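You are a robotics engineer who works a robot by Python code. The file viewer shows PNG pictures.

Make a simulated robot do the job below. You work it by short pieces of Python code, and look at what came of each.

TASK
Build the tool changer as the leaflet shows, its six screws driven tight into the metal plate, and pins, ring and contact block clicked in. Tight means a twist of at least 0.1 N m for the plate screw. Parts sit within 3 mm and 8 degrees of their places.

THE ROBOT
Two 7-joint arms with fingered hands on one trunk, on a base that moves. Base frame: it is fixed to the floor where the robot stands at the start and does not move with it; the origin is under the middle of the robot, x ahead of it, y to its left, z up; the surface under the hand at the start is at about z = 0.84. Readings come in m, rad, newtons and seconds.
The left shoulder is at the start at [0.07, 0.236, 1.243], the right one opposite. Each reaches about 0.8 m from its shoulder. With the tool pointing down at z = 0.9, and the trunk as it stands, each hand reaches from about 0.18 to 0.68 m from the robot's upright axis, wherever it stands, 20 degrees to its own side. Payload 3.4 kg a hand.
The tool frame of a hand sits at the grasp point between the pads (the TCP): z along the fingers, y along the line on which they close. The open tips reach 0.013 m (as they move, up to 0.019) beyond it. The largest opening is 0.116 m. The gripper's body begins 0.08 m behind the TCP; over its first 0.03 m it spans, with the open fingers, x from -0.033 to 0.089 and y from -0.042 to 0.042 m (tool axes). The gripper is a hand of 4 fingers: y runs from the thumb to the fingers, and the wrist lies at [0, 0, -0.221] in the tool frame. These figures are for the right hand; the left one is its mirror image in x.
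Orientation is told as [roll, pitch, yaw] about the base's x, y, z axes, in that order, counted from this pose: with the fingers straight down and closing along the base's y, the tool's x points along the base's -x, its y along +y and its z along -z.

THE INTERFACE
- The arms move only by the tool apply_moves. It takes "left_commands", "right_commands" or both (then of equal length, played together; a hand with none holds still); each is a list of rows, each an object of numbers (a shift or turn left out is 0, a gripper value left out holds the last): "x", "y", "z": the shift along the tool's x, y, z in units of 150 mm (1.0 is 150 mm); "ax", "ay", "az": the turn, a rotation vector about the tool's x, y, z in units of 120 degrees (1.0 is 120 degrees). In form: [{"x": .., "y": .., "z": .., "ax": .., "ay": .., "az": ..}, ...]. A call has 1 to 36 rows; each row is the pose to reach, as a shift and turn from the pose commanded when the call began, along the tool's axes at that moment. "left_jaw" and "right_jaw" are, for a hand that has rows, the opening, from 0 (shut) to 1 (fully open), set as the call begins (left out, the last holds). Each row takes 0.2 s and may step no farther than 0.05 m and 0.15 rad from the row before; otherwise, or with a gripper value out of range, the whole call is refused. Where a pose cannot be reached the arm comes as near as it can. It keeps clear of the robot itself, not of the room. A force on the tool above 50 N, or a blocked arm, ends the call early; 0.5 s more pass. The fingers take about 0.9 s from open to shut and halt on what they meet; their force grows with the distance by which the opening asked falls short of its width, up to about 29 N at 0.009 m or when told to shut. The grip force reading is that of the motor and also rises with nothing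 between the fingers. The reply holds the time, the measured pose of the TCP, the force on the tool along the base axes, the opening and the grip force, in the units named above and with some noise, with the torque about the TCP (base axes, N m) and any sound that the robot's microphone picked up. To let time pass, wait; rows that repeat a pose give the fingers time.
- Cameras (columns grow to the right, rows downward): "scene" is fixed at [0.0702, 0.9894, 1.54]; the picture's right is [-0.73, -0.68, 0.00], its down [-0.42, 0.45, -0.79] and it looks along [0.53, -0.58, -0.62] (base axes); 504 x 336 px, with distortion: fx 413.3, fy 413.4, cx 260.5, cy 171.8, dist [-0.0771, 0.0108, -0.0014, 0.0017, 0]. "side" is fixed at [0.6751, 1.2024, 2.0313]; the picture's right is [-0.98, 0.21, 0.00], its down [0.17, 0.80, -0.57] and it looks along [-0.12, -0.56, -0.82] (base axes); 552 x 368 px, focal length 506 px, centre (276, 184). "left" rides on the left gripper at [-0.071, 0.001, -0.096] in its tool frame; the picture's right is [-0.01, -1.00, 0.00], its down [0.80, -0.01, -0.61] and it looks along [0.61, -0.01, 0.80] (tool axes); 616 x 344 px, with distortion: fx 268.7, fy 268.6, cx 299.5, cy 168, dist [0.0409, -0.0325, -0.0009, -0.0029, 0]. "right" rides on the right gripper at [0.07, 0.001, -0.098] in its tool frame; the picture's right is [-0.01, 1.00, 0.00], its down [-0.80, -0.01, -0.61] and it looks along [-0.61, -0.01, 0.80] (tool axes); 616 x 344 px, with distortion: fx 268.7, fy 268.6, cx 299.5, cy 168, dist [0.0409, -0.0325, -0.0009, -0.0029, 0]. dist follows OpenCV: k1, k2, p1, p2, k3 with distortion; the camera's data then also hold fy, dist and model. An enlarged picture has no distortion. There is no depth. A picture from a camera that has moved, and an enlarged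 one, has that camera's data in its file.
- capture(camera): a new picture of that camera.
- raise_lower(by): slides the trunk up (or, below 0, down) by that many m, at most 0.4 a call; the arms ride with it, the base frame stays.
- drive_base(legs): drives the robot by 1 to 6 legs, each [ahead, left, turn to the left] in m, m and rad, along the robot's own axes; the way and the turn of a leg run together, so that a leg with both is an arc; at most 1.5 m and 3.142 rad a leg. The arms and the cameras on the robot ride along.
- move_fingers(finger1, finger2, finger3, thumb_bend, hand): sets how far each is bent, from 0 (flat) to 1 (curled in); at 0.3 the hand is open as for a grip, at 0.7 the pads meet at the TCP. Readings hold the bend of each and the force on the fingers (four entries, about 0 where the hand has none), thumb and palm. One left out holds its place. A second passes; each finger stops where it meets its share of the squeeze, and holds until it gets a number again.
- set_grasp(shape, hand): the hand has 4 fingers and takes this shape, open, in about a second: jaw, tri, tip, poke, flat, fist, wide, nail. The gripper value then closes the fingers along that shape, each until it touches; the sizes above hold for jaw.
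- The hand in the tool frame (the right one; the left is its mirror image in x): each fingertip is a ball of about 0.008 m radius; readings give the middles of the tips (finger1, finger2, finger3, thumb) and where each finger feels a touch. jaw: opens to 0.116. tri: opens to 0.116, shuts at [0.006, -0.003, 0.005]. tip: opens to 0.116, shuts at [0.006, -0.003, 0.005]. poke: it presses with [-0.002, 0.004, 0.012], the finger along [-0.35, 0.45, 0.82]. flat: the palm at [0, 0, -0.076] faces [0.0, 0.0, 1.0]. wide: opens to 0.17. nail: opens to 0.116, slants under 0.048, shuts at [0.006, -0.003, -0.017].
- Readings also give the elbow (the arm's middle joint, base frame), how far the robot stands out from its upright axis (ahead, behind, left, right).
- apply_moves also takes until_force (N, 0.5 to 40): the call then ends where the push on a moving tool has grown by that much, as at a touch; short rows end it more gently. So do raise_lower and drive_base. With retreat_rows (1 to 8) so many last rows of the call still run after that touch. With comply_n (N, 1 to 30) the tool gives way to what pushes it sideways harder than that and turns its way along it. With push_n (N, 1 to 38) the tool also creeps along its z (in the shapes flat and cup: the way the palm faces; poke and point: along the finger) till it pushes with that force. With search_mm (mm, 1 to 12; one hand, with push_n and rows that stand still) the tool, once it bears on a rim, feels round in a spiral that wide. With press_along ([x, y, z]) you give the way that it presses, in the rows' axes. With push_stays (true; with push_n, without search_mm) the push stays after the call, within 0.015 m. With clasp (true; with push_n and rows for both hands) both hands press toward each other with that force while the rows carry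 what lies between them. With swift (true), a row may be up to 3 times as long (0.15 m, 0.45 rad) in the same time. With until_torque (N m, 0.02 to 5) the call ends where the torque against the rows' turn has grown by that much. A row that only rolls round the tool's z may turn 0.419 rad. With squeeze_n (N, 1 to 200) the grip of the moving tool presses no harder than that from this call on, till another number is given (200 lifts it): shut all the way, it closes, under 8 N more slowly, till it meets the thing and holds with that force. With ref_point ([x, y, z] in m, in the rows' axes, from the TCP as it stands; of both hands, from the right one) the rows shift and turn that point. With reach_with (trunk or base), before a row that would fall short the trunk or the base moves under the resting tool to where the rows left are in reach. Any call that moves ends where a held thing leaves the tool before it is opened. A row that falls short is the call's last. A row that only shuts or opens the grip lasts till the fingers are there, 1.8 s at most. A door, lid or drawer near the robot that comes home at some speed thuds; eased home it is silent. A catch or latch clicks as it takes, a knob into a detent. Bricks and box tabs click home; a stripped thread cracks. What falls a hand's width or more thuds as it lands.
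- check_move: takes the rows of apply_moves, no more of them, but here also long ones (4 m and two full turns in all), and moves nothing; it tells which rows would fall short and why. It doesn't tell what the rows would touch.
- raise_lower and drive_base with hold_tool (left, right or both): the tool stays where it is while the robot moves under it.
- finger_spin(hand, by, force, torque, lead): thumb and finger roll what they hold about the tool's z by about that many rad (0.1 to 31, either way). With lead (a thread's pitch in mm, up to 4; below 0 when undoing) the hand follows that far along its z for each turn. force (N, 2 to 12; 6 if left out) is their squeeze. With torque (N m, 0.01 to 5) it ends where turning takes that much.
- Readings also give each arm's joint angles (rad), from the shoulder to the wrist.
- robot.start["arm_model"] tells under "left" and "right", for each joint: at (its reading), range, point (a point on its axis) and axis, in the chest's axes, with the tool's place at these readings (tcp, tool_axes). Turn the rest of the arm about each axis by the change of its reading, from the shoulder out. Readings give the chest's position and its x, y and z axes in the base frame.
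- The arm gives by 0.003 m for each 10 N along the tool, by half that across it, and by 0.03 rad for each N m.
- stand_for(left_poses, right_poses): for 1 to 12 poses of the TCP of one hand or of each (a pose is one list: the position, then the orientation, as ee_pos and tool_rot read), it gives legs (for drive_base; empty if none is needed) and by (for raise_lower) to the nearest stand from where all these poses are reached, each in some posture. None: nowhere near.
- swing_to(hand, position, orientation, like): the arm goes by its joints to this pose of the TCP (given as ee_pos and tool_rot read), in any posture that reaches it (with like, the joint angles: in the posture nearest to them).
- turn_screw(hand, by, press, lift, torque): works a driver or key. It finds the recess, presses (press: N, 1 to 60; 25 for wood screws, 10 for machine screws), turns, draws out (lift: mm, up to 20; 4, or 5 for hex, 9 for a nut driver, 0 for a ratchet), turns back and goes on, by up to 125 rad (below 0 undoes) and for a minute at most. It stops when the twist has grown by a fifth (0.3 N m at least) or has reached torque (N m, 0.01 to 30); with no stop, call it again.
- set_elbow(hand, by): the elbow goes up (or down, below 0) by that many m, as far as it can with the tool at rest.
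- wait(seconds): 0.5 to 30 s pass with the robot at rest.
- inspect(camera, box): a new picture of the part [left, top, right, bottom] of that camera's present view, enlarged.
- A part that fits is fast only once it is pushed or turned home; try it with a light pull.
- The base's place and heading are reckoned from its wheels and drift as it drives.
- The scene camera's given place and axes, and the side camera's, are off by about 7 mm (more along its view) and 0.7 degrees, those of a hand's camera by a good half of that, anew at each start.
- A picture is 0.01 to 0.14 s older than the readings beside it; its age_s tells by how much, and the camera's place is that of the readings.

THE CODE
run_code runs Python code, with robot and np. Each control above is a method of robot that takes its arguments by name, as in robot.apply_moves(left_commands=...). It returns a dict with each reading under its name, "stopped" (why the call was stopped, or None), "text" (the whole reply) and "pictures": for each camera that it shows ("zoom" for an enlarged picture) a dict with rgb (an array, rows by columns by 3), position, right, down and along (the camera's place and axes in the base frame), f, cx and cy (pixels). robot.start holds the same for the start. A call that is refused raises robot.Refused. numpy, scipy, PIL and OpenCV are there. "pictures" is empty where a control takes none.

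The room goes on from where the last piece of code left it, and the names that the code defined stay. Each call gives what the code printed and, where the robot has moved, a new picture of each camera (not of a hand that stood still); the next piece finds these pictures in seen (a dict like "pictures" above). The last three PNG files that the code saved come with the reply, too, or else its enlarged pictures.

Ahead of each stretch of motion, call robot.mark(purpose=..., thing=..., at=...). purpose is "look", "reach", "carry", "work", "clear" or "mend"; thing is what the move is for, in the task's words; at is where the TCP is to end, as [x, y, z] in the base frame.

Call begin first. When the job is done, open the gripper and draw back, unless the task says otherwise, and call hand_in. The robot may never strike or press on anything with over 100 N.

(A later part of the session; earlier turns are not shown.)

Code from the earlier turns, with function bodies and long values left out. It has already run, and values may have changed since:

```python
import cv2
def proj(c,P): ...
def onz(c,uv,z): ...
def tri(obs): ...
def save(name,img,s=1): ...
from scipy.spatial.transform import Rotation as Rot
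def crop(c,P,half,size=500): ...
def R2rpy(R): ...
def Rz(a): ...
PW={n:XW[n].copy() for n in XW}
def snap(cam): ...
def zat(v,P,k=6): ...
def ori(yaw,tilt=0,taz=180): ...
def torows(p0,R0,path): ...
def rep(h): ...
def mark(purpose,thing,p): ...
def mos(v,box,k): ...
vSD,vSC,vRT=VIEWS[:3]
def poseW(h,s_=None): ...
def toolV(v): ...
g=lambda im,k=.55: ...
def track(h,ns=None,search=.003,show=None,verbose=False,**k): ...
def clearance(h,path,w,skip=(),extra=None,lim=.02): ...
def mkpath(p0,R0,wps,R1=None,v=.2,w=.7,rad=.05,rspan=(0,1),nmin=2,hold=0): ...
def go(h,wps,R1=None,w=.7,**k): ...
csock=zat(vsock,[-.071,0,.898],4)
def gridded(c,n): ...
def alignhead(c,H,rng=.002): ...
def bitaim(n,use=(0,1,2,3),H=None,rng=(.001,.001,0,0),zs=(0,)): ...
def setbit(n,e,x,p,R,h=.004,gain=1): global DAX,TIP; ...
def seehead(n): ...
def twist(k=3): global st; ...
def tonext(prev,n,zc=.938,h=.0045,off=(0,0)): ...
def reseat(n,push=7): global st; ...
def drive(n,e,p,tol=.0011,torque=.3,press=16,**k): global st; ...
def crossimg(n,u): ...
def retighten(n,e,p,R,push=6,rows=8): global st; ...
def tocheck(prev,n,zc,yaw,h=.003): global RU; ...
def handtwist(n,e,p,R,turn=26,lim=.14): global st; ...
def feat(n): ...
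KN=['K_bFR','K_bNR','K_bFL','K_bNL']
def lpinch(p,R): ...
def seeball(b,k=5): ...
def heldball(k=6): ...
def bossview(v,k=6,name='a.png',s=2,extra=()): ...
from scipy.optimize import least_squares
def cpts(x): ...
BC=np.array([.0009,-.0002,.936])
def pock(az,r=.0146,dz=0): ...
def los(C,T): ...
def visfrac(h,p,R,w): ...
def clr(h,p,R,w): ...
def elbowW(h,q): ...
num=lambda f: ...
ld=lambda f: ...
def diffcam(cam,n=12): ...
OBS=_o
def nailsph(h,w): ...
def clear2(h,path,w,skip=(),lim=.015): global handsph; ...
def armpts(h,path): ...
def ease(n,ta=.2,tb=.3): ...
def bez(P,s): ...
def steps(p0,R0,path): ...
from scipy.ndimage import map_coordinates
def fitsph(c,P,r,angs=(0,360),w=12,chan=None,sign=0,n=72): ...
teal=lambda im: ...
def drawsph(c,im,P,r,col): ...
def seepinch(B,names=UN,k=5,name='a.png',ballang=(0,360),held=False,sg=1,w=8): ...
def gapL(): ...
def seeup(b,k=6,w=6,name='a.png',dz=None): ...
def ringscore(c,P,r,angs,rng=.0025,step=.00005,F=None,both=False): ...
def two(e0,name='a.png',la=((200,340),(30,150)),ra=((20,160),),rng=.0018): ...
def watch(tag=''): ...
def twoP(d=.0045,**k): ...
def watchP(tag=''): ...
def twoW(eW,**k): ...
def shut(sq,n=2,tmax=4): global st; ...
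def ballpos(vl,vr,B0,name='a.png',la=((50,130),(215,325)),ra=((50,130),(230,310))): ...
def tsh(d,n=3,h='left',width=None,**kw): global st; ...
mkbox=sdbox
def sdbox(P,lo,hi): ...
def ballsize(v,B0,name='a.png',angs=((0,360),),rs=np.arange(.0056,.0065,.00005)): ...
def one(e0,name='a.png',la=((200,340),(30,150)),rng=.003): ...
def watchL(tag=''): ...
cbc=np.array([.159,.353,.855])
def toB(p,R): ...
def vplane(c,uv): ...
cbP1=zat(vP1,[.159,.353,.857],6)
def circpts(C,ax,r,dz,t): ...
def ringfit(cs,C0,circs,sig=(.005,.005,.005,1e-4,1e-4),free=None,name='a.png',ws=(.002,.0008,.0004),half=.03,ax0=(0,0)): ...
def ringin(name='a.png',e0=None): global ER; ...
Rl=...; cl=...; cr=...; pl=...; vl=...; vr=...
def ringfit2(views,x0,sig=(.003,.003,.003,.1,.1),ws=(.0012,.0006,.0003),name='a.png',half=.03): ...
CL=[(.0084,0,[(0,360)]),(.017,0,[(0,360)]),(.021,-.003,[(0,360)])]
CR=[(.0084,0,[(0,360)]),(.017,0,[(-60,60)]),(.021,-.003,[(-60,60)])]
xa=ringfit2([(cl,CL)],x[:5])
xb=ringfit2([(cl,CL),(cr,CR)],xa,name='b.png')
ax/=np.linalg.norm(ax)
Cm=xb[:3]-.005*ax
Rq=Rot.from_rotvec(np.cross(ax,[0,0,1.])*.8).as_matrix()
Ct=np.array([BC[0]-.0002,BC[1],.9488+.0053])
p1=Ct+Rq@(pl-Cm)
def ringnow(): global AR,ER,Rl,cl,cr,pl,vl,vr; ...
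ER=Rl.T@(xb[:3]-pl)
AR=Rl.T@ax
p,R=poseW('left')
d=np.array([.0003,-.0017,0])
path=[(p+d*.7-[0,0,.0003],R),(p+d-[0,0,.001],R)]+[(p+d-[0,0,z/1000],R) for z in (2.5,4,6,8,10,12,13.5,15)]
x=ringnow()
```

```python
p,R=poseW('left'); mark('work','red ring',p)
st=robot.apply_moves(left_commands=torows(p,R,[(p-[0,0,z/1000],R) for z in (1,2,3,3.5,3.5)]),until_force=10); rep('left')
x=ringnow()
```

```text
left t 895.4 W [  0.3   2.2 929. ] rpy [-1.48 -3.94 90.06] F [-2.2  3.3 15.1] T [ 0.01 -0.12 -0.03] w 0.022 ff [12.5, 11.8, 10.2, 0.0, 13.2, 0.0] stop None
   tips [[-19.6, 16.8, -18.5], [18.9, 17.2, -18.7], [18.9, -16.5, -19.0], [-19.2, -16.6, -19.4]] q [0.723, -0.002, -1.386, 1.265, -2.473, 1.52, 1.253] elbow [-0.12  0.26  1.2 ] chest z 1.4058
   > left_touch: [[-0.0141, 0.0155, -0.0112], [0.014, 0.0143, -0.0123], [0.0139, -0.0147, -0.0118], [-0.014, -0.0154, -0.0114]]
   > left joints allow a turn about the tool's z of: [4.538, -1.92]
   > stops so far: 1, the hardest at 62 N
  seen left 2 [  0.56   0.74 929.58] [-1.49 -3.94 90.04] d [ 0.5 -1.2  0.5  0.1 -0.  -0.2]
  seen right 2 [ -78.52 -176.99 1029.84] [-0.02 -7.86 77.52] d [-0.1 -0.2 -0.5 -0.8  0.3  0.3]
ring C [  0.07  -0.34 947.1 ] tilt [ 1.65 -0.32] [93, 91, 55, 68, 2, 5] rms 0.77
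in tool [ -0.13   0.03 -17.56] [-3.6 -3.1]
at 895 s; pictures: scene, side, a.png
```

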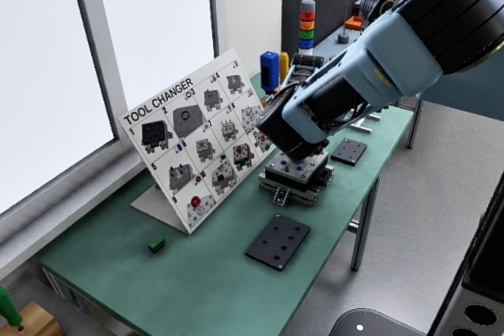

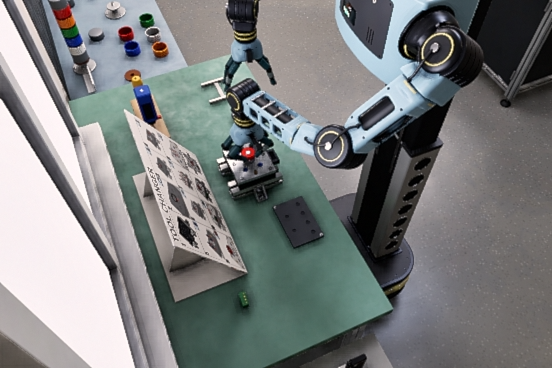

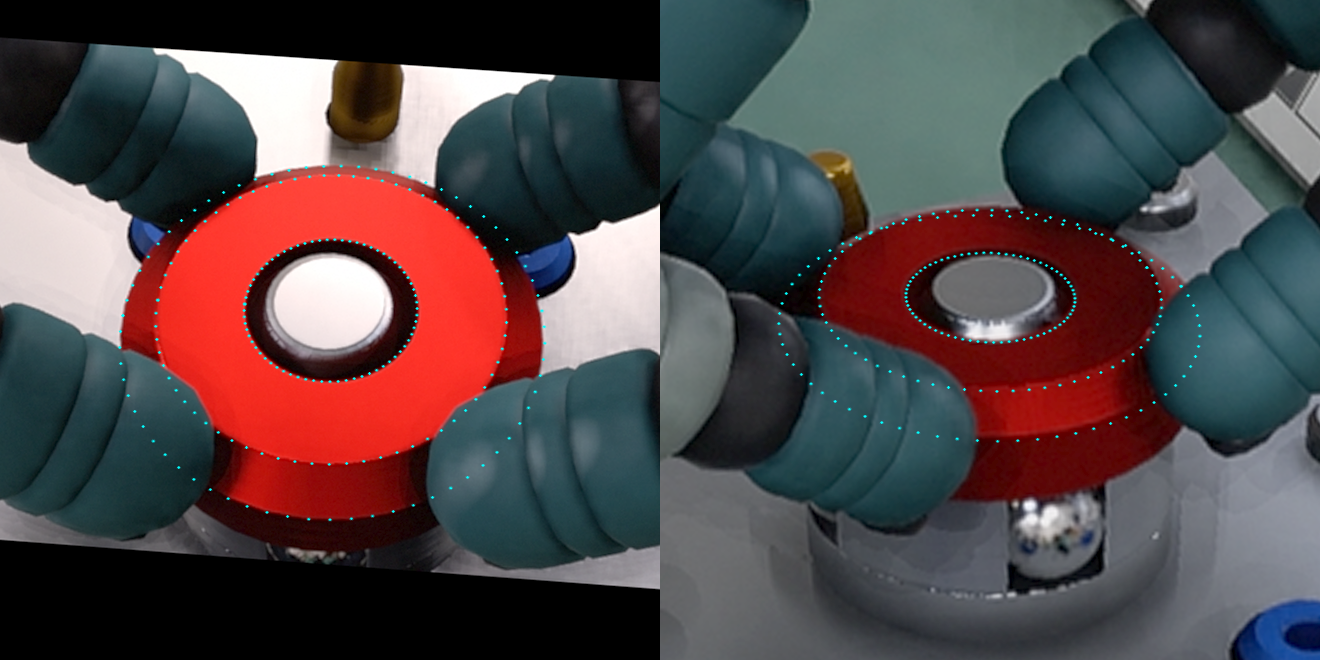

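```python
p,R=poseW('left'); mark('work','red ring',p+np.array([0,0,.002]))
st=robot.apply_moves(left_commands=torows(p,R,[(p+np.array([0,0,z/1000]),R) for z in (2,4.5,6.3,7.3,7.3,7.3)])); rep('left')
x=ringnow()
```

```text
left t 896.7 W [ -0.9  -0.4 930.5] rpy [-1.24 -3.95 89.99] F [-0.2  1.4 -0. ] T [ 0.02 -0.14  0.  ] w 0.0214 ff [9.7, 9.0, 9.6, 0.0, 9.9, 0.1] stop None
   tips [[-19.6, 16.8, -18.5], [18.9, 17.2, -18.7], [18.8, -17.1, -18.2], [-19.2, -16.6, -19.4]] q [0.723, 0.003, -1.388, 1.279, -2.473, 1.527, 1.262] elbow [-0.12  0.26  1.2 ] chest z 1.4065
   > left_mean force: [-0.15, 2.4, -0.74]
   > left_touch: [[-0.0143, 0.015, -0.0103], [0.0133, 0.0143, -0.0129], [0.0153, -0.0149, -0.0122], [-0.014, -0.0151, -0.0111]]
   > right_mean force: [-0.41, -0.27, 0.32]
   > left joints allow a turn about the tool's z of: [4.538, -1.92]
   > stops so far: 1, the hardest at 62 N
  seen left 2 [  0.41   0.72 930.31] [-1.24 -3.95 89.99] d [ 0.9  1.3 -0.2  0.  -0.  -0.1]
  seen right 2 [ -77.89 -177.82 1029.52] [-0.12 -8.01 77.53] d [-0.9  1.2  0.4  1.5  0.6  1.7]
ring C [  0.06  -0.26 947.33] tilt [ 1.89 -0.21] [93, 92, 54, 72, 7, 8] rms 0.77
in tool [ -0.2   -0.01 -17.06] [-3.7 -3.1]
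at 897 s; pictures: scene, side, a.png
```

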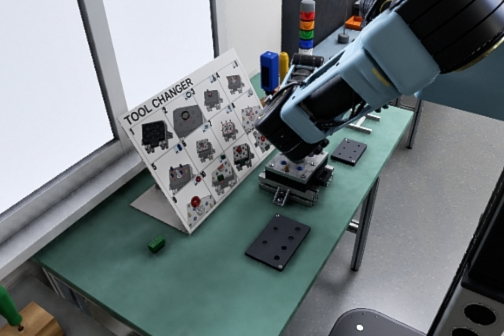

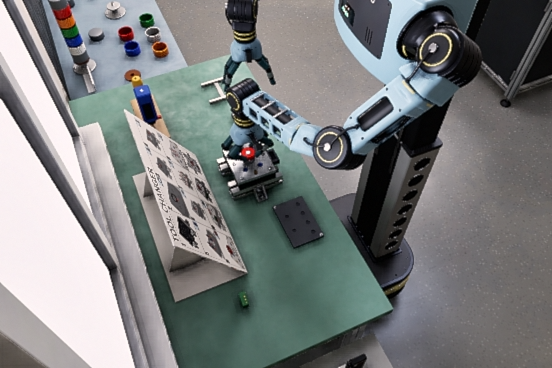

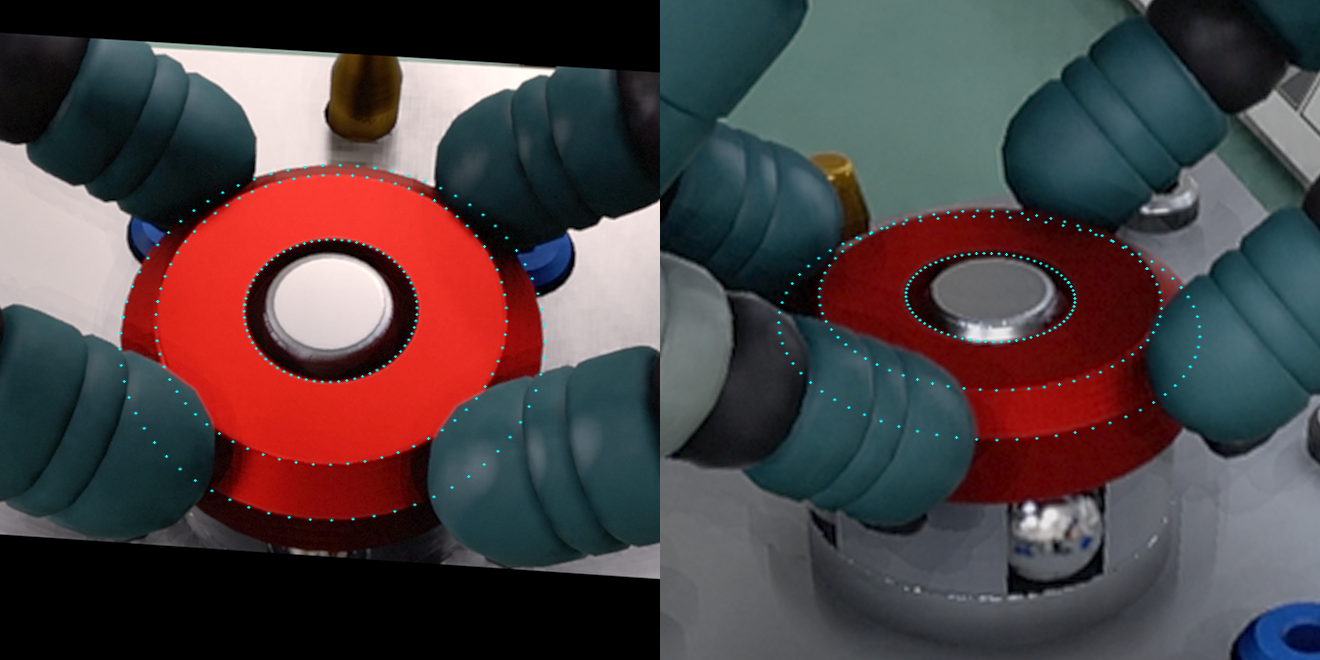

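```python
p,R=poseW('left')
st=robot.apply_moves(left_commands=torows(p,R,[(p+np.array([0,0,z/1000]),R) for z in (1.2,2.1,2.1,2.1)])); rep('left')
x=ringnow()
```

```text
left t 897.6 W [ -0.6  -0.1 931. ] rpy [-1.16 -3.95 89.99] F [-2.6  0.5 -7.9] T [ 0.01 -0.07  0.  ] w 0.0206 ff [8.8, 9.1, 8.5, 0.0, 7.8, 0.0] stop None
   tips [[-19.6, 16.8, -18.5], [18.9, 17.2, -18.7], [18.8, -17.1, -18.2], [-19.2, -17.1, -17.8]] q [0.723, 0.005, -1.386, 1.283, -2.471, 1.529, 1.26] elbow [-0.12  0.26  1.2 ] chest z 1.4055
   > left_mean force: [-1.56, 0.37, -7.05]
   > left_touch: [[-0.0134, 0.0145, -0.0108], [0.0143, 0.0137, -0.0127], [0.0141, -0.014, -0.0123], [-0.0136, -0.0144, -0.0103]]
   > right_mean force: [-0.59, 0.26, -0.42]
   > left joints allow a turn about the tool's z of: [4.538, -1.92]
   > stops so far: 1, the hardest at 62 N
  seen left 2 [  0.6    0.68 930.81] [-1.16 -3.95 89.99] d [ 0.9  0.9 -0.2  0.  -0.   0. ]
  seen right 2 [ -77.9  -178.08 1029.41] [-0.1  -8.01 77.5 ] d [-0.9  1.   0.4  1.3  0.9  1.3]
ring C [  0.08  -0.37 947.18] tilt [ 2.02 -0.24] [95, 89, 53, 71, 3, 5] rms 0.76
in tool [ -0.08   0.19 -16.42] [-3.7 -3.2]
at 898 s; pictures: scene, side, a.png
```

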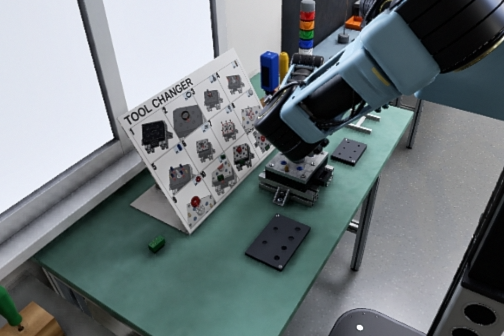

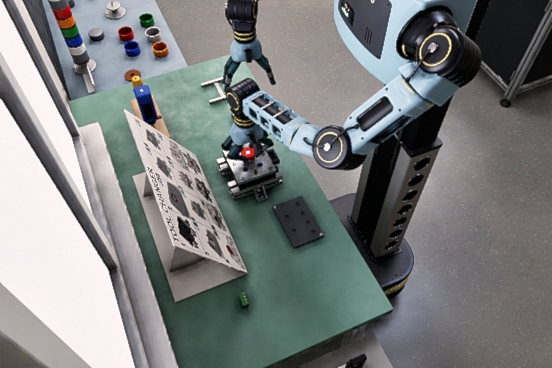

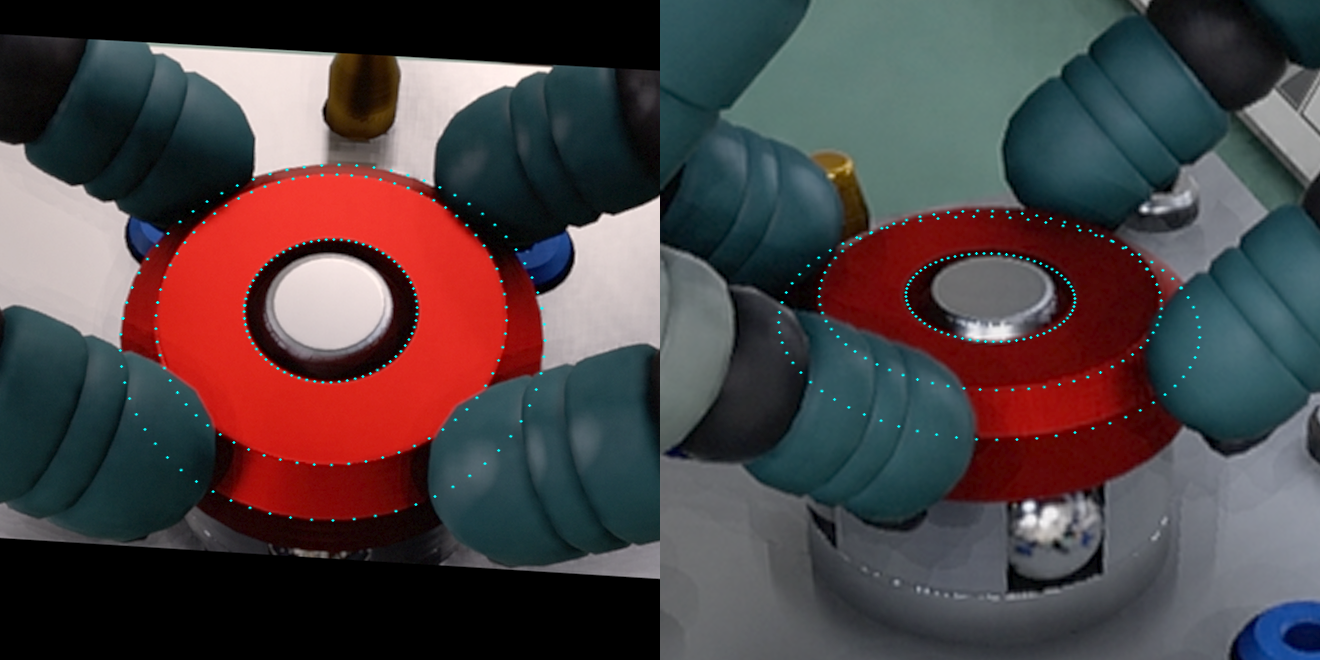

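```python
p,R=poseW('left'); mark('clear','red ring',p+np.array([0,0,.0]))
st=robot.apply_moves(left_commands=torows(p,R,[(p-np.array([0,0,z/1000]),R) for z in (1.0,1.5)]),left_jaw=.036/.116); rep('left')
vl,pl,Rl=track('left',KN); vr,pr,Rr=track('right',KN)
SK=np.array([-.071,0,.899]); skL=zat(vl,SK,3.2); skR=zat(vr,SK,5)
for c,v_ in ((skL,vl),(skR,vr)): c['rgb']=np.mean([c['rgb']]+[zat(v_,SK,3.2 if v_ is vl else 5)['rgb'] for i in range(5)],0).astype(np.uint8)
kL=crop(skL,SK,.03,800); kR=crop(skR,SK,.03,800); save('a.png',np.hstack([g(kL['rgb'],.45),g(kR['rgb'],.45)]))
```

```text
left t 898.6 W [  2.1  -0.2 931.2] rpy [-1.11 -3.96 90.05] F [0.8 0.2 0.3] T [-0.01  0.01 -0.  ] w 0.0327 ff [0.1, 0.1, 0.1, 0.0, 0.0, 0.1] stop None
   tips [[-18.6, 25.3, -18.3], [18.4, 23.9, -17.4], [19.1, -24.2, -17.0], [-18.9, -25.0, -17.5]] q [0.726, 0.003, -1.384, 1.279, -2.468, 1.529, 1.257] elbow [-0.12  0.26  1.21] chest z 1.4056
   > left joints allow a turn about the tool's z of: [4.538, -1.92]
   > stops so far: 1, the hardest at 62 N
  seen left 2 [  1.47   0.13 931.66] [-1.11 -3.96 90.05] d [-0.6  0.1  0.5  0.1  0.  -0.1]
  seen right 2 [ -77.96 -178.22 1029.12] [-0.1  -8.01 77.5 ] d [-0.8  0.8  0.4  1.3  0.6  1.4]
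at 899 s; pictures: scene, left, side, a.png
```

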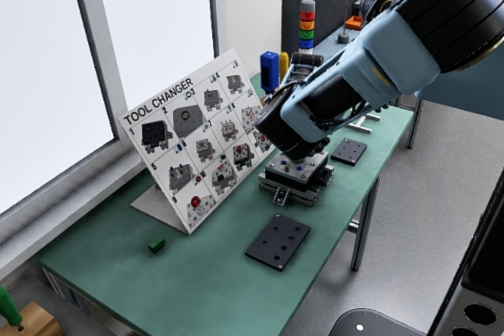

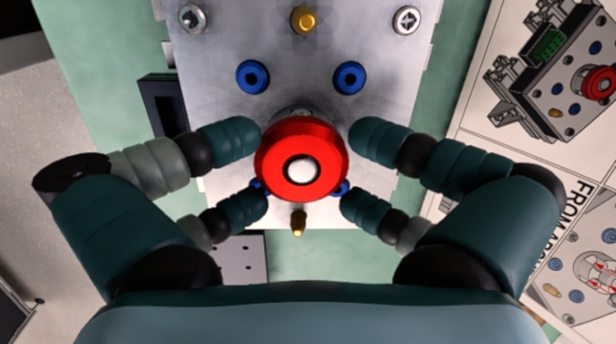

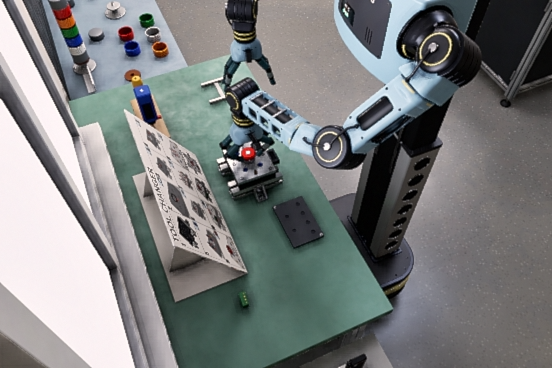

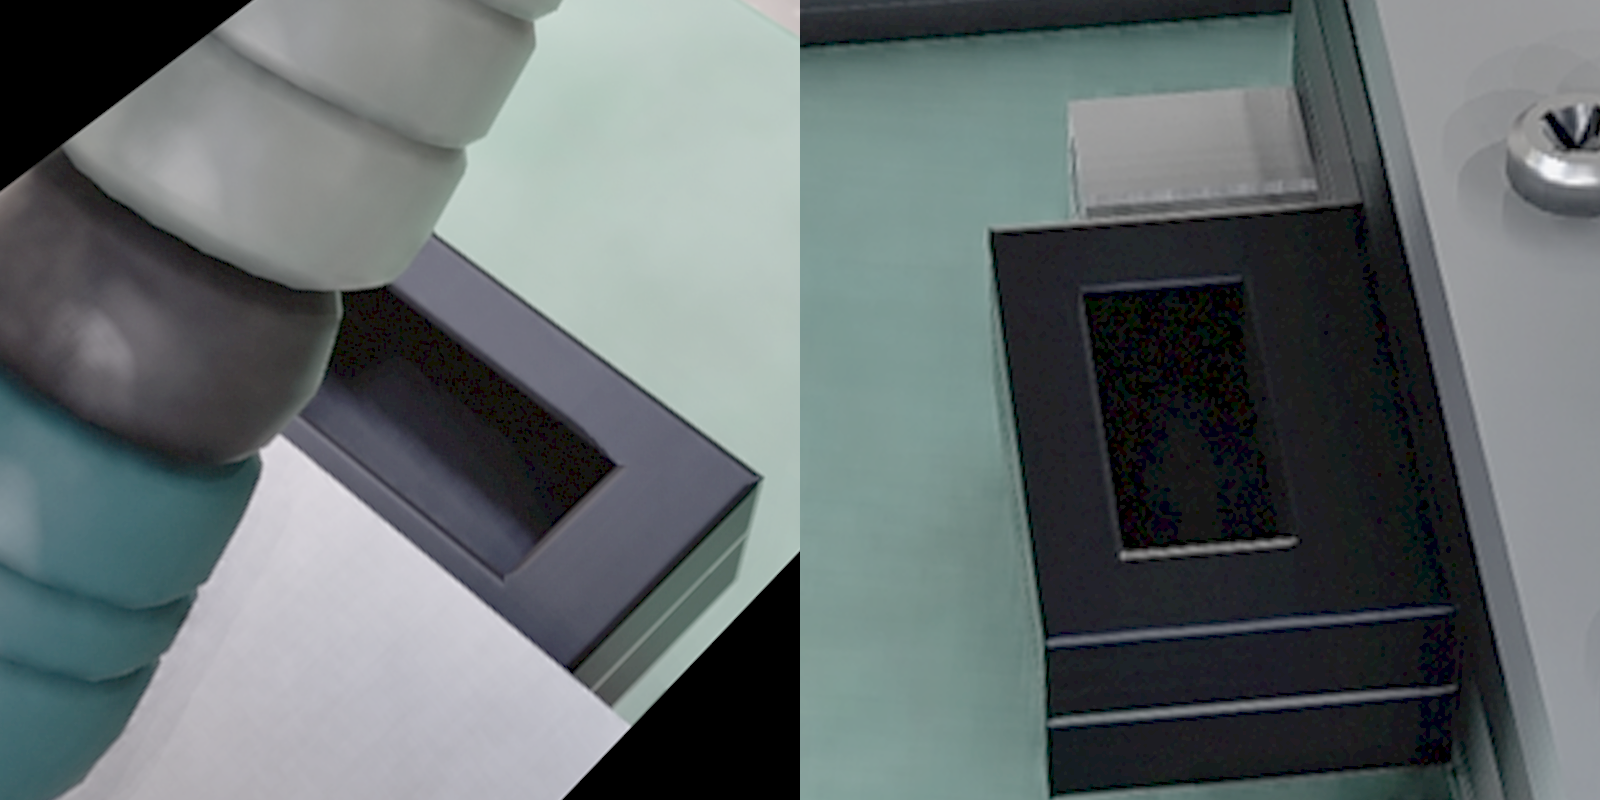

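```python
kS=crop(csock,[-.071,0,.895],.035,800)
pts={'hole NL':([621,465],[1081-800,287],[211,343]),'hole FL':([505,580],[1243-800,277],[309,241]),'out NL':([762,478],[991-800,230],[92,337])}
for n,(a,b,c_) in pts.items(): print(n,[np.round(q*1000,2) for q in tri([(kL,a),(kR,b)])],[np.round(q*1000,2) for q in tri([(kL,a),(kR,b),(kS,c_)])])
for z in (.8985,.8995):
    print(z,'R',np.round(onz(kR,[[281,287],[443,277],[498,543],[320,559],[191,230],[562,203],[655,607],[246,641]],z)[:,:2]*1000,1).tolist())
    print(z,'S',np.round(onz(kS,[[211,343],[309,241],[580,459],[485,575]],z)[:,:2]*1000,1).tolist())
kB=crop(cbP1,[.159,.353,.855],.028,650); kC=crop(zat(vSC,cbc,6),cbc,.04,500); kD=crop(zat(vSD,cbc,6),cbc,.04,500)
print('top NL',tri([(kB,[125,376]),(kC,[179,789-500]),(kD,[812-500,826-500])]))
print('top NR',tri([(kB,[554,387]),(kC,[364,700-500]),(kD,[779-500,629-500])]))
print('top FL',tri([(kB,[134,213]),(kC,[127,727-500]),(kD,[713-500,839-500])]))
print('bot NL',tri([(kB,[137,447]),(kC,[181,853-500]),(kD,[814-500,865-500])]))
print('foot NR',tri([(kB,[503,468]),(kC,[344,800-500])]),onz(kB,[[503,468],[168,461]],.8405))
```

```text
hole NL [array([-78.43,  15.5 , 898.15]), array([0.03, 0.03])] [array([-78.49,  15.35, 898.08]), array([0.12, 0.17, 0.23])]
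hole FL [array([-65.63,  15.57, 897.82]), array([0.16, 0.16])] [array([-65.64,  15.45, 897.79]), array([0.16, 0.23, 0.18])]
out NL [array([-84.77,  23.76, 897.93]), array([0., 0.])] [array([-84.81,  23.63, 897.87]), array([0.11, 0.13, 0.2 ])]
0.8985 R [[-78.5, 15.1], [-65.9, 14.8], [-65.8, -16.2], [-78.8, -16.4], [-84.8, 23.0], [-55.4, 23.0], [-55.5, -24.2], [-84.9, -24.3]]
0.8985 S [[-78.7, 15.0], [-65.9, 15.0], [-66.1, -15.8], [-79.1, -16.2]]
0.8995 R [[-78.6, 13.9], [-66.0, 13.6], [-65.9, -17.3], [-78.9, -17.4], [-84.9, 21.8], [-55.6, 21.7], [-55.8, -25.3], [-84.9, -25.4]]
0.8995 S [[-78.9, 14.6], [-66.2, 14.7], [-66.4, -16.0], [-79.3, -16.3]]
top NL (array([0.1533, 0.3705, 0.8612]), array([0.0009, 0.0009, 0.0001]))
top NR (array([0.1501, 0.3357, 0.8618]), array([0.0015, 0.0013, 0.0008]))
top FL (array([0.1689, 0.369 , 0.8612]), array([0.0012, 0.0011, 0.0002]))
bot NL (array([0.1532, 0.3706, 0.8461]), array([0.001 , 0.001 , 0.0007]))
foot NR (array([0.1523, 0.3378, 0.8385]), array([0.0009, 0.0009])) [[0.1507 0.3376 0.8405]
 [0.1532 0.3674 0.8405]]
at 899 s; pictures: 6211_zoom.png, 6212_zoom.png
```

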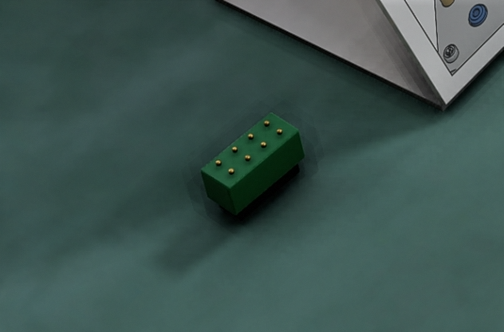

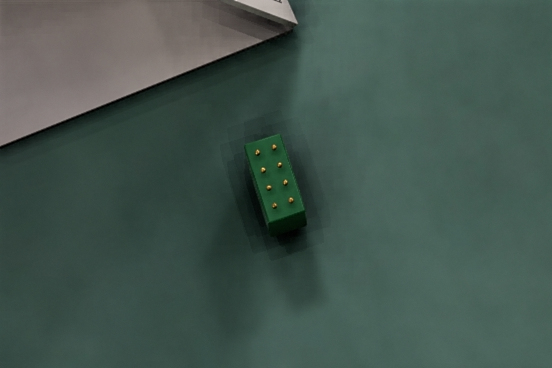

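```python
SKC=np.array([-.0722,-.0002,.898]); OBS.pop('ring',None); OBS['ring']=mkbox([-.021,-.021,.936],[.022,.021,.948])
p,R=poseW('left'); R1=ori(174.8,0,0); hov=np.array([.125,.36,.945])
wps=[p+np.array([0,0,.05]),np.array([.03,.25,.985]),hov]
path=mkpath(p,R,wps,R1,.2,.65,.04,(.15,1),2,0); c=clear2('left',path,.036,lim=.03); print(len(path),robot.check_move(left_commands=torows(p,R,path))['text'].split('\n')[0])
c2=clearance('left',[(hov,R1),(hov,R1)],.116,lim=.05)
mark('reach','green contact block',[.1405,.354,.862])
if c.get('leaflet',(99,))[0]>15 and c2.get('leaflet',(99,))[0]>12:
    go('left',wps,R1,v=.2,w=.65,rad=.04,rspan=(.15,1))
    st=robot.set_grasp(shape='jaw',hand='left'); rep('left')
    vl=snap('left'); cb2=zat(vl,[.159,.353,.857],5); save('a.png',g(crop(cb2,[.159,.353,.855],.028,800)['rgb'],.7))
    vr,pr,Rr=track('right',KN); save('b.png',g(crop(zat(vr,[0,0,.935],4),[0,0,.935],.04,700)['rgb'],.7))
```

```text
clearance {'rod': (17.6, 0.0, -17), 'bFR': (29.6, 0.0, -17), 'bNR': (28.4, 0.0, -17), 'boss': (17.4, 0.0, -17), 'ring': (2.0, 0.0, -17)}
16 every row is in reach
  clearance {}
left t 902.7 W [122.8 361.5 943.6] rpy [  0.04   0.08 174.81] F [-0.9 -0.3  1. ] T [-0.04 -0.03 -0.01] w 0.0348 ff [0.0, 0.1, 0.0, 0.1, 0.1, 0.1] stop None
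   tips [[-19.7, 25.3, -16.8], [18.9, 25.0, -17.2], [19.1, -24.2, -17.0], [-18.9, -25.0, -17.5]] q [0.569, 0.702, -0.773, 1.328, -2.257, 1.417, 1.874] elbow [-0.16  0.45  1.23] chest z 1.4054
   > left joints allow a turn about the tool's z of: [4.887, -1.396]
   > stops so far: 1, the hardest at 62 N
left t 903.6 W [123.1 361.  944. ] rpy [  0.05   0.09 174.8 ] F [ 0.2 -0.8 -0.3] T [-0.   -0.01 -0.01] w 0.1141 ff [0.1, 0.0, 0.1, 0.1, 0.0, 0.0] stop None
   tips [[-19.1, 63.8, 5.3], [19.5, 63.5, 4.0], [18.7, -63.1, 5.4], [-17.7, -65.2, 4.5]] q [0.571, 0.7, -0.775, 1.33, -2.258, 1.419, 1.874] elbow [-0.16  0.45  1.23] chest z 1.4054
   > stops so far: 1, the hardest at 62 N
  seen right 3 [ -77.48 -176.26 1029.29] [-0.05 -7.84 77.52] d [-0.2 -0.5 -0.4 -1.3 -0.   0.3]
at 904 s; pictures: scene, left, side, a.png, b.png
```

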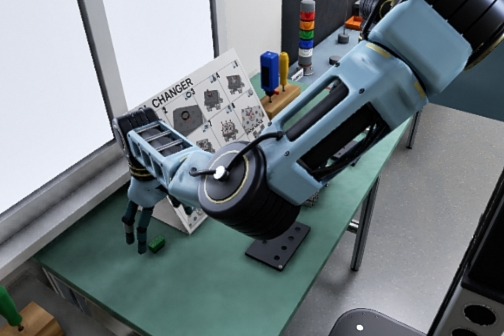

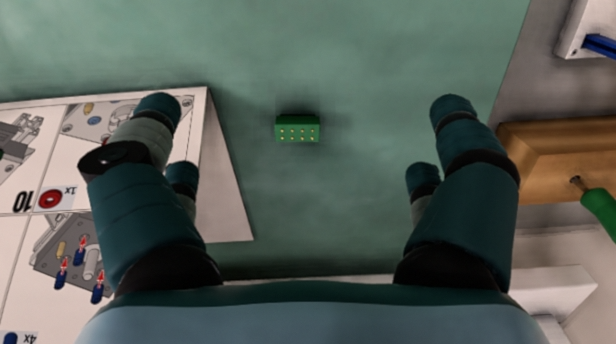

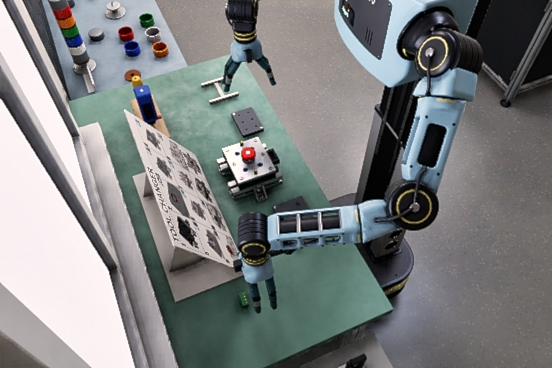

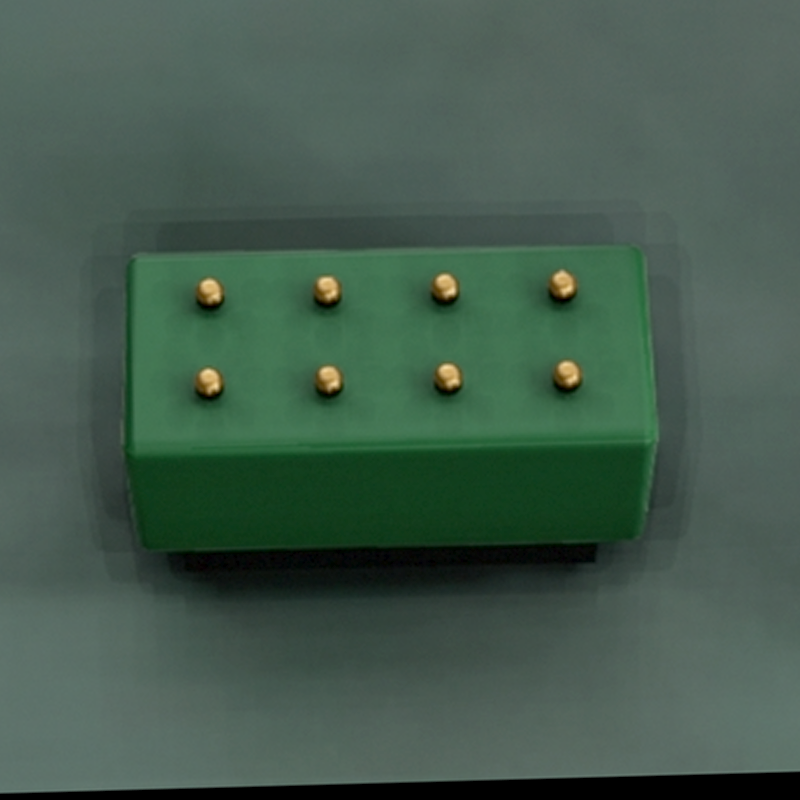

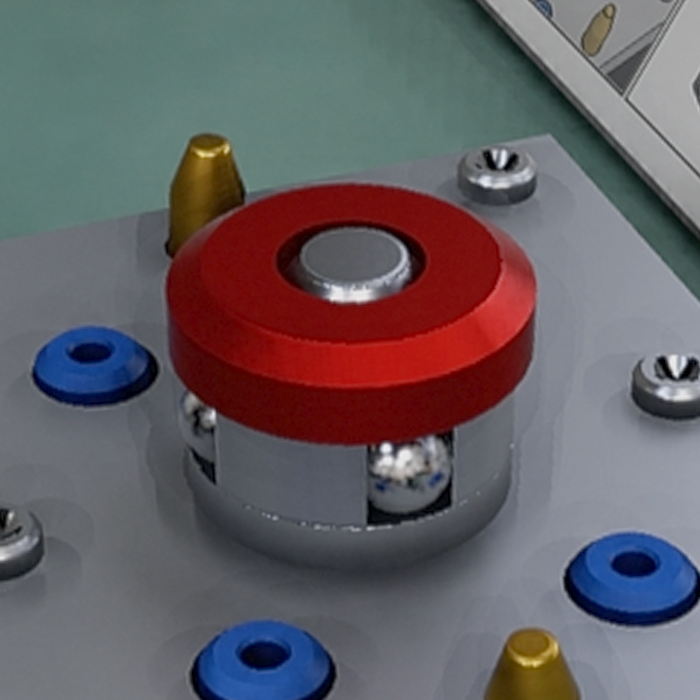

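```python
BD=dict(a=.008,b=.018,h=.014,fa=.006,fb=.015,fh=.008,px=.0035,py=.008,pz=.0013)
def bedges(D):
    a,b,h,fa,fb,fh=[D[k] for k in ('a','b','h','fa','fb','fh')]; e=.002
    E={'topN':([-a,-b+e,0],[-a,b-e,0]),'topF':([a,-b+e,0],[a,b-e,0]),'topL':([-a+e,b,0],[a-e,b,0]),'topR':([-a+e,-b,0],[a-e,-b,0]),'botN':([-a,-b+e,-h],[-a,b-e,-h]),
       'vNL':([-a,b,-e],[-a,b,-h+e]),'vNR':([-a,-b,-e],[-a,-b,-h+e]),'vFR':([a,-b,-e],[a,-b,-h+e]),'botR':([-a+e,-b,-h],[a-e,-b,-h]),
       'footN':([-fa,-fb+.001,-h-fh],[-fa,fb-.001,-h-fh]),'footR':([-fa+.001,-fb,-h-fh],[fa-.001,-fb,-h-fh]),'fvNL':([-fa,fb,-h-fh+.0003],[-fa,fb,-h-fh+.002]),'fvNR':([-fa,-fb,-h-fh+.0003],[-fa,-fb,-h-fh+.002]),'fvFR':([fa,-fb,-h-fh+.0003],[fa,-fb,-h-fh+.002])}
    return {k:(np.array(p),np.array(q)) for k,(p,q) in E.items()}
def bpins(D): return np.array([[sx*D['px'],k*D['py'],D['pz']] for sx in(-1,1) for k in(-1.5,-.5,.5,1.5)])
def blockfit(views,C0,R0,free={},sig=(.004,.004,.004,.05,.05,.05),ws=(.002,.0008,.0004),name='a.png',half=.03):
    keys=list(free); sg=np.r_[sig,[free[k] for k in keys]]; y=np.zeros(len(sg))
    def un(y):
        z=y*sg; D=dict(BD); D.update({k:BD[k]+z[6+i] for i,k in enumerate(keys)}); return np.array(C0)+z[:3],Rot.from_rotvec(z[3:6]).as_matrix()@R0,D
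    Fs=[np.log(cv2.GaussianBlur(c['rgb'].astype(np.float32),(0,0),.9)+10) for c,_ in views]; blobs=[]
    from scipy import ndimage as ndi
    for c,_ in views:
        f=c['rgb'].astype(float); m=(f[...,0]>f[...,1]*1.02)&(f[...,0]>f[...,2]*1.35)&(f[...,0]>45); m=ndi.binary_fill_holes(ndi.binary_closing(m,iterations=2)); lab,n=ndi.label(m); k=c['f']/np.linalg.norm(c['position']-C0)
        blobs.append(np.array([ndi.center_of_mass(lab==i)[::-1] for i in range(1,n+1) if (.0012*k)**2<(lab==i).sum()<(.0035*k)**2]).reshape(-1,2))
    for w in ws:
        C,Rb,D=un(y); E=bedges(D); obs=[]; pobs=[]
        for (c,ns),F,bl in zip(views,Fs,blobs):
            H,Wd=F.shape[:2]; k=c['f']/np.linalg.norm(c['position']-C)
            if len(bl):
                for i,q in enumerate(proj(c,C+bpins(D)@Rb.T)):
                    d=np.linalg.norm(bl-q,axis=1)
                    if d.min()<max(w*1.5,.001)*k: pobs.append((c,i,bl[d.argmin()]))
            if w==ws[0] and len(pobs)>=5: continue
            for n in ns:
                A,B=[C+Rb@p for p in E[n]]; qa,qb=proj(c,np.array([A,B])); L=np.linalg.norm(qb-qa); T=(qb-qa)/L; N=np.array([T[1],-T[0]]); ss=np.arange(-w*k,w*k,.15); o=[]
                for t in np.linspace(0,1,max(3,int(L/8))):
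                    q=qa+(qb-qa)*t+ss[:,None]*N
                    if q.min()<3 or q[:,0].max()>Wd-4 or q[:,1].max()>H-4: continue
                    S=np.stack([np.mean([map_coordinates(F[...,j],[q[:,1]+T[1]*s,q[:,0]+T[0]*s],order=1) for s in(-2,0,2)],0) for j in (0,1)],1); gr=np.abs(np.gradient(S,axis=0)).max(1)/.15; i=gr.argmax()
                    if 0<i<len(ss)-1 and gr[i]>.02: o.append(q[i])
                if o: obs.append((c,n,np.array(o)))
        def res(y):
            C,Rb,D=un(y); E=bedges(D); out=[np.zeros(0)]; Pn=C+bpins(D)@Rb.T
            for c,n,o in obs:
                qa,qb=proj(c,np.array([C+Rb@p for p in E[n]])); T=(qb-qa)/np.linalg.norm(qb-qa); d=o-qa; out.append((d[:,0]*T[1]-d[:,1]*T[0])*.6)
            for c,i,q in pobs: out.append((proj(c,Pn[i])-q)*1.5)
            d=np.concatenate(out); return np.r_[np.sign(d)*np.sqrt(np.log1p((d/(.8 if w<.001 else 10))**2))*(1 if w<.001 else 10),y]
        s_=least_squares(res,y,x_scale='jac'); y=s_.x
    C,Rb,D=un(y); E=bedges(D); ims=[]
    for c,ns in views:
        cc=crop(c,C-[0,0,.01],half,720); im=g(cc['rgb'],.6)
        for n in ns:
            for p_ in proj(cc,np.linspace(C+Rb@E[n][0],C+Rb@E[n][1],12)): cv2.circle(im,tuple(np.round(p_*16).astype(int).tolist()),14,(255,0,255),-1,cv2.LINE_AA,4)
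        for p_ in proj(cc,C+bpins(D)@Rb.T): cv2.circle(im,tuple(np.round(p_*16).astype(int).tolist()),20,(255,0,0),-1,cv2.LINE_AA,4)
        ims.append(im)
    save(name,np.hstack(ims)); print('block top',np.round(C*1000,2),'rot',np.round(np.degrees(Rot.from_matrix(Rb).as_rotvec()),2),{k:round(D[k]*1000,2) for k in keys},'pins',len(pobs),[(n,len(o)) for c,n,o in obs],'rms %.2f'%np.sqrt(np.mean(s_.fun[:-len(y)]**2))); return C,Rb,D
NS=['topN','topF','topL','topR','botN','vNL','vNR','footN']
C,Rb,D=blockfit([(cb2,NS)],np.array([.159,.3525,.862]),Rz(-5),free=dict(a=.001,b=.001,h=.002,px=.0005,pz=.001,fh=.002),sig=(.004,.004,.004,1e-4,1e-4,.05),ws=(.003,.0015,.0008,.0004))
cl_=mos(vl,[130,60,270,250],5); save('b.png',cl_['rgb'])
```

```text
block top [159.19 353.84 862.29] rot [ 0.   -0.   -5.13] {'a': np.float64(7.93), 'b': np.float64(17.75), 'h': np.float64(14.74), 'px': np.float64(3.49), 'pz': np.float64(2.12), 'fh': np.float64(3.99)} pins 8 [('topN', 25), ('topF', 24), ('topL', 5), ('topR', 7), ('botN', 23), ('vNL', 3), ('vNR', 2), ('footN', 20)] rms 0.35
at 904 s; pictures: a.png, b.png
```

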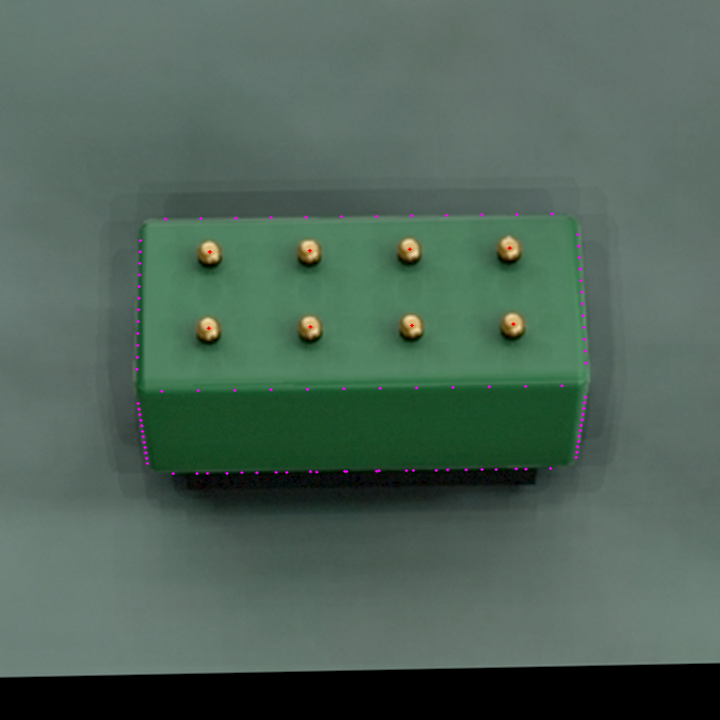

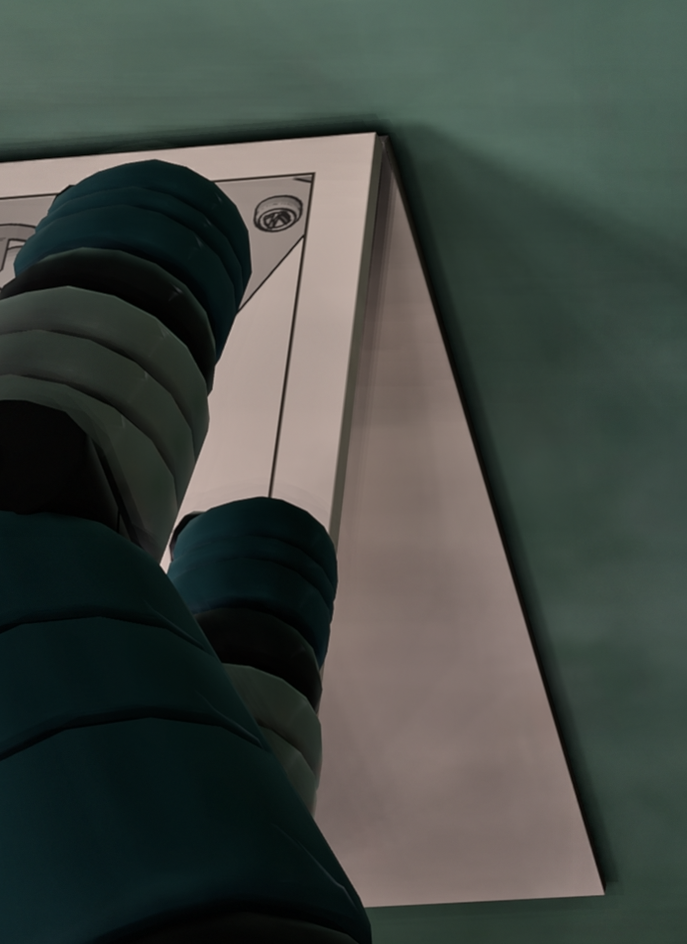

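```python
BD.update(a=.0079,b=.0178,h=.0148,pz=.0021,fh=.0072); CBc=C.copy(); CBR=Rb.copy()
print(onz(cl_,[376,132],.845),onz(cl_,[604,893],.842),PW['lf_BL'])
PJ=np.array([.0191,.0002,.0045]); R1=ori(174.87,0,0)
fin=CBc-[0,0,.0042]-R1@PJ+np.array([0,.0008,0]); print(fin)
p,R=poseW('left'); wps=[fin+np.array([0,.004,.035]),fin+np.array([0,.0,.017])]
for w_ in (.042,.044): clearance('left',[(wps[0],R1),(wps[1],R1),(fin,R1)],w_,skip=('cb',),lim=.03)
path=mkpath(p,R,wps,R1,.08,.6,.02,(0,1),2,0); print(len(path),[np.round(a[0]*1000).tolist() for a in path]); print(robot.check_move(left_commands=torows(p,R,path+[(fin,R1)]))['text'].split('\n')[0])
for k,w_ in enumerate((.116,.105,.08,.056,.044)): clearance('left',[path[max(k-1,0)],path[max(k-1,0)]],w_,skip=('cb',),lim=.05)
```

```text
[0.1223 0.2867 0.845 ] [0.314  0.2862 0.842 ] [0.1225 0.2858 0.8455]
[0.1402 0.3565 0.8626]
  clearance {'table': (9.0, 1.0, 4)}
  clearance {'table': (9.0, 1.0, 4)}
7 [[125.0, 361.0, 940.0], [129.0, 361.0, 929.0], [134.0, 361.0, 915.0], [138.0, 360.0, 901.0], [140.0, 359.0, 889.0], [140.0, 357.0, 882.0], [140.0, 357.0, 880.0]]
every row is in reach
  clearance {}
  clearance {}
  clearance {}
  clearance {}
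  clearance {'table': (47.3, 0.0, 4)}
at 904 s; pictures: scene, side
```

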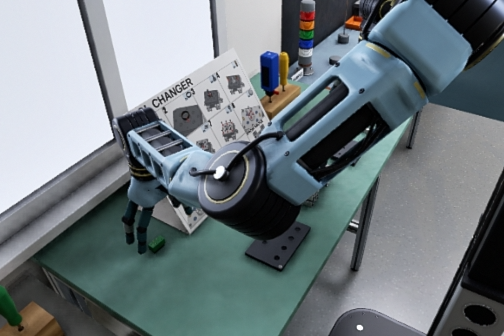

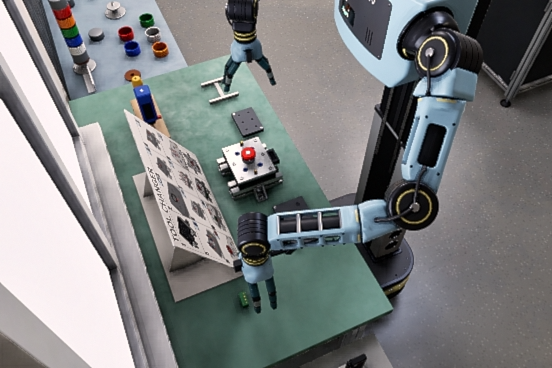

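```python
def mkleaf():
    A=np.array([.1222,0,.845]); B=np.array([.2715,0,1.104]); L=np.linalg.norm(B-A); t=(B-A)/L; n=np.array([t[2],0,-t[0]]); M=np.array([t,[0,1,0],n]); f=mkbox([-.003,-.135,-.0005],[L,.2867,.0045])
    return lambda P:f((P-A)@M.T)
OBS['leaflet']=mkleaf()
for w_ in (.042,.044): clearance('left',[(wps[0],R1),(wps[1],R1),(fin,R1)],w_,skip=('cb',),lim=.03)
for k,w_ in enumerate((.116,.105,.08,.056,.044)): clearance('left',[path[max(k-1,0)],path[max(k-1,0)]],w_,skip=('cb',),lim=.05)
```

```text
clearance {'leaflet': (5.4, 0.87, -35), 'table': (9.0, 1.0, 4)}
  clearance {'leaflet': (4.8, 0.87, -35), 'table': (9.0, 1.0, 4)}
  clearance {'leaflet': (23.7, 0.0, 4)}
  clearance {'leaflet': (24.8, 0.0, 4)}
  clearance {'leaflet': (23.6, 0.0, 4)}
  clearance {'leaflet': (22.6, 0.0, -24)}
  clearance {'leaflet': (15.8, 0.0, -35), 'table': (47.3, 0.0, 4)}
at 904 s; pictures: none, as the robot has not moved
```

```python
go('left',wps,R1,width=.043,v=.07,rad=.02)
vl=snap('left'); pl,Rl=toolV(vl); c=zat(vl,CBc-[0,0,.008],3.5)
C,Rb,D=blockfit([(c,NS)],CBc,CBR,sig=(.004,.004,.004,1e-4,1e-4,.05),ws=(.003,.001,.0004)); print('in tool',np.round(Rl.T@(C-pl)*1000,2),'yaw rel',np.round(np.degrees(Rot.from_matrix(Rb).as_rotvec()[2]-R2rpy(Rl)[2])+180,2))
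K=pl+Rl@np.array([.019,.052,-.035]); save('b.png',np.hstack([g(crop(zat(v_,K,6),K,.06,600)['rgb'],.7) for v_ in (vSD,vSC)]))
```

```text
left t 905.6 W [140.1 355.7 880.4] rpy [ -0.     0.09 174.69] F [-0.2 -0.5 -0.6] T [ 0.02 -0.02  0.03] w 0.0426 ff [0.0, 0.0, 0.0, 0.0, 0.0, 0.1] stop None
   tips [[-19.4, 29.0, 4.7], [19.3, 28.7, 5.1], [19.3, -29.1, 4.7], [-19.2, -29.2, 4.1]] q [0.623, 0.527, -0.827, 0.977, -2.302, 1.248, 1.758] elbow [-0.14  0.41  1.22] chest z 1.4054
   > left joints allow a turn about the tool's z of: [4.887, -1.396]
   > stops so far: 1, the hardest at 62 N
block top [160.65 353.61 862.35] rot [ 0.    0.   -5.24] {} pins 8 [('topN', 24), ('topF', 23), ('topL', 7), ('topR', 7), ('botN', 22), ('vNL', 4), ('vNR', 3), ('footN', 19)] rms 0.57
in tool [20.68  0.18 18.1 ] yaw rel 0.07
at 906 s; pictures: scene, left, side, a.png, b.png
```

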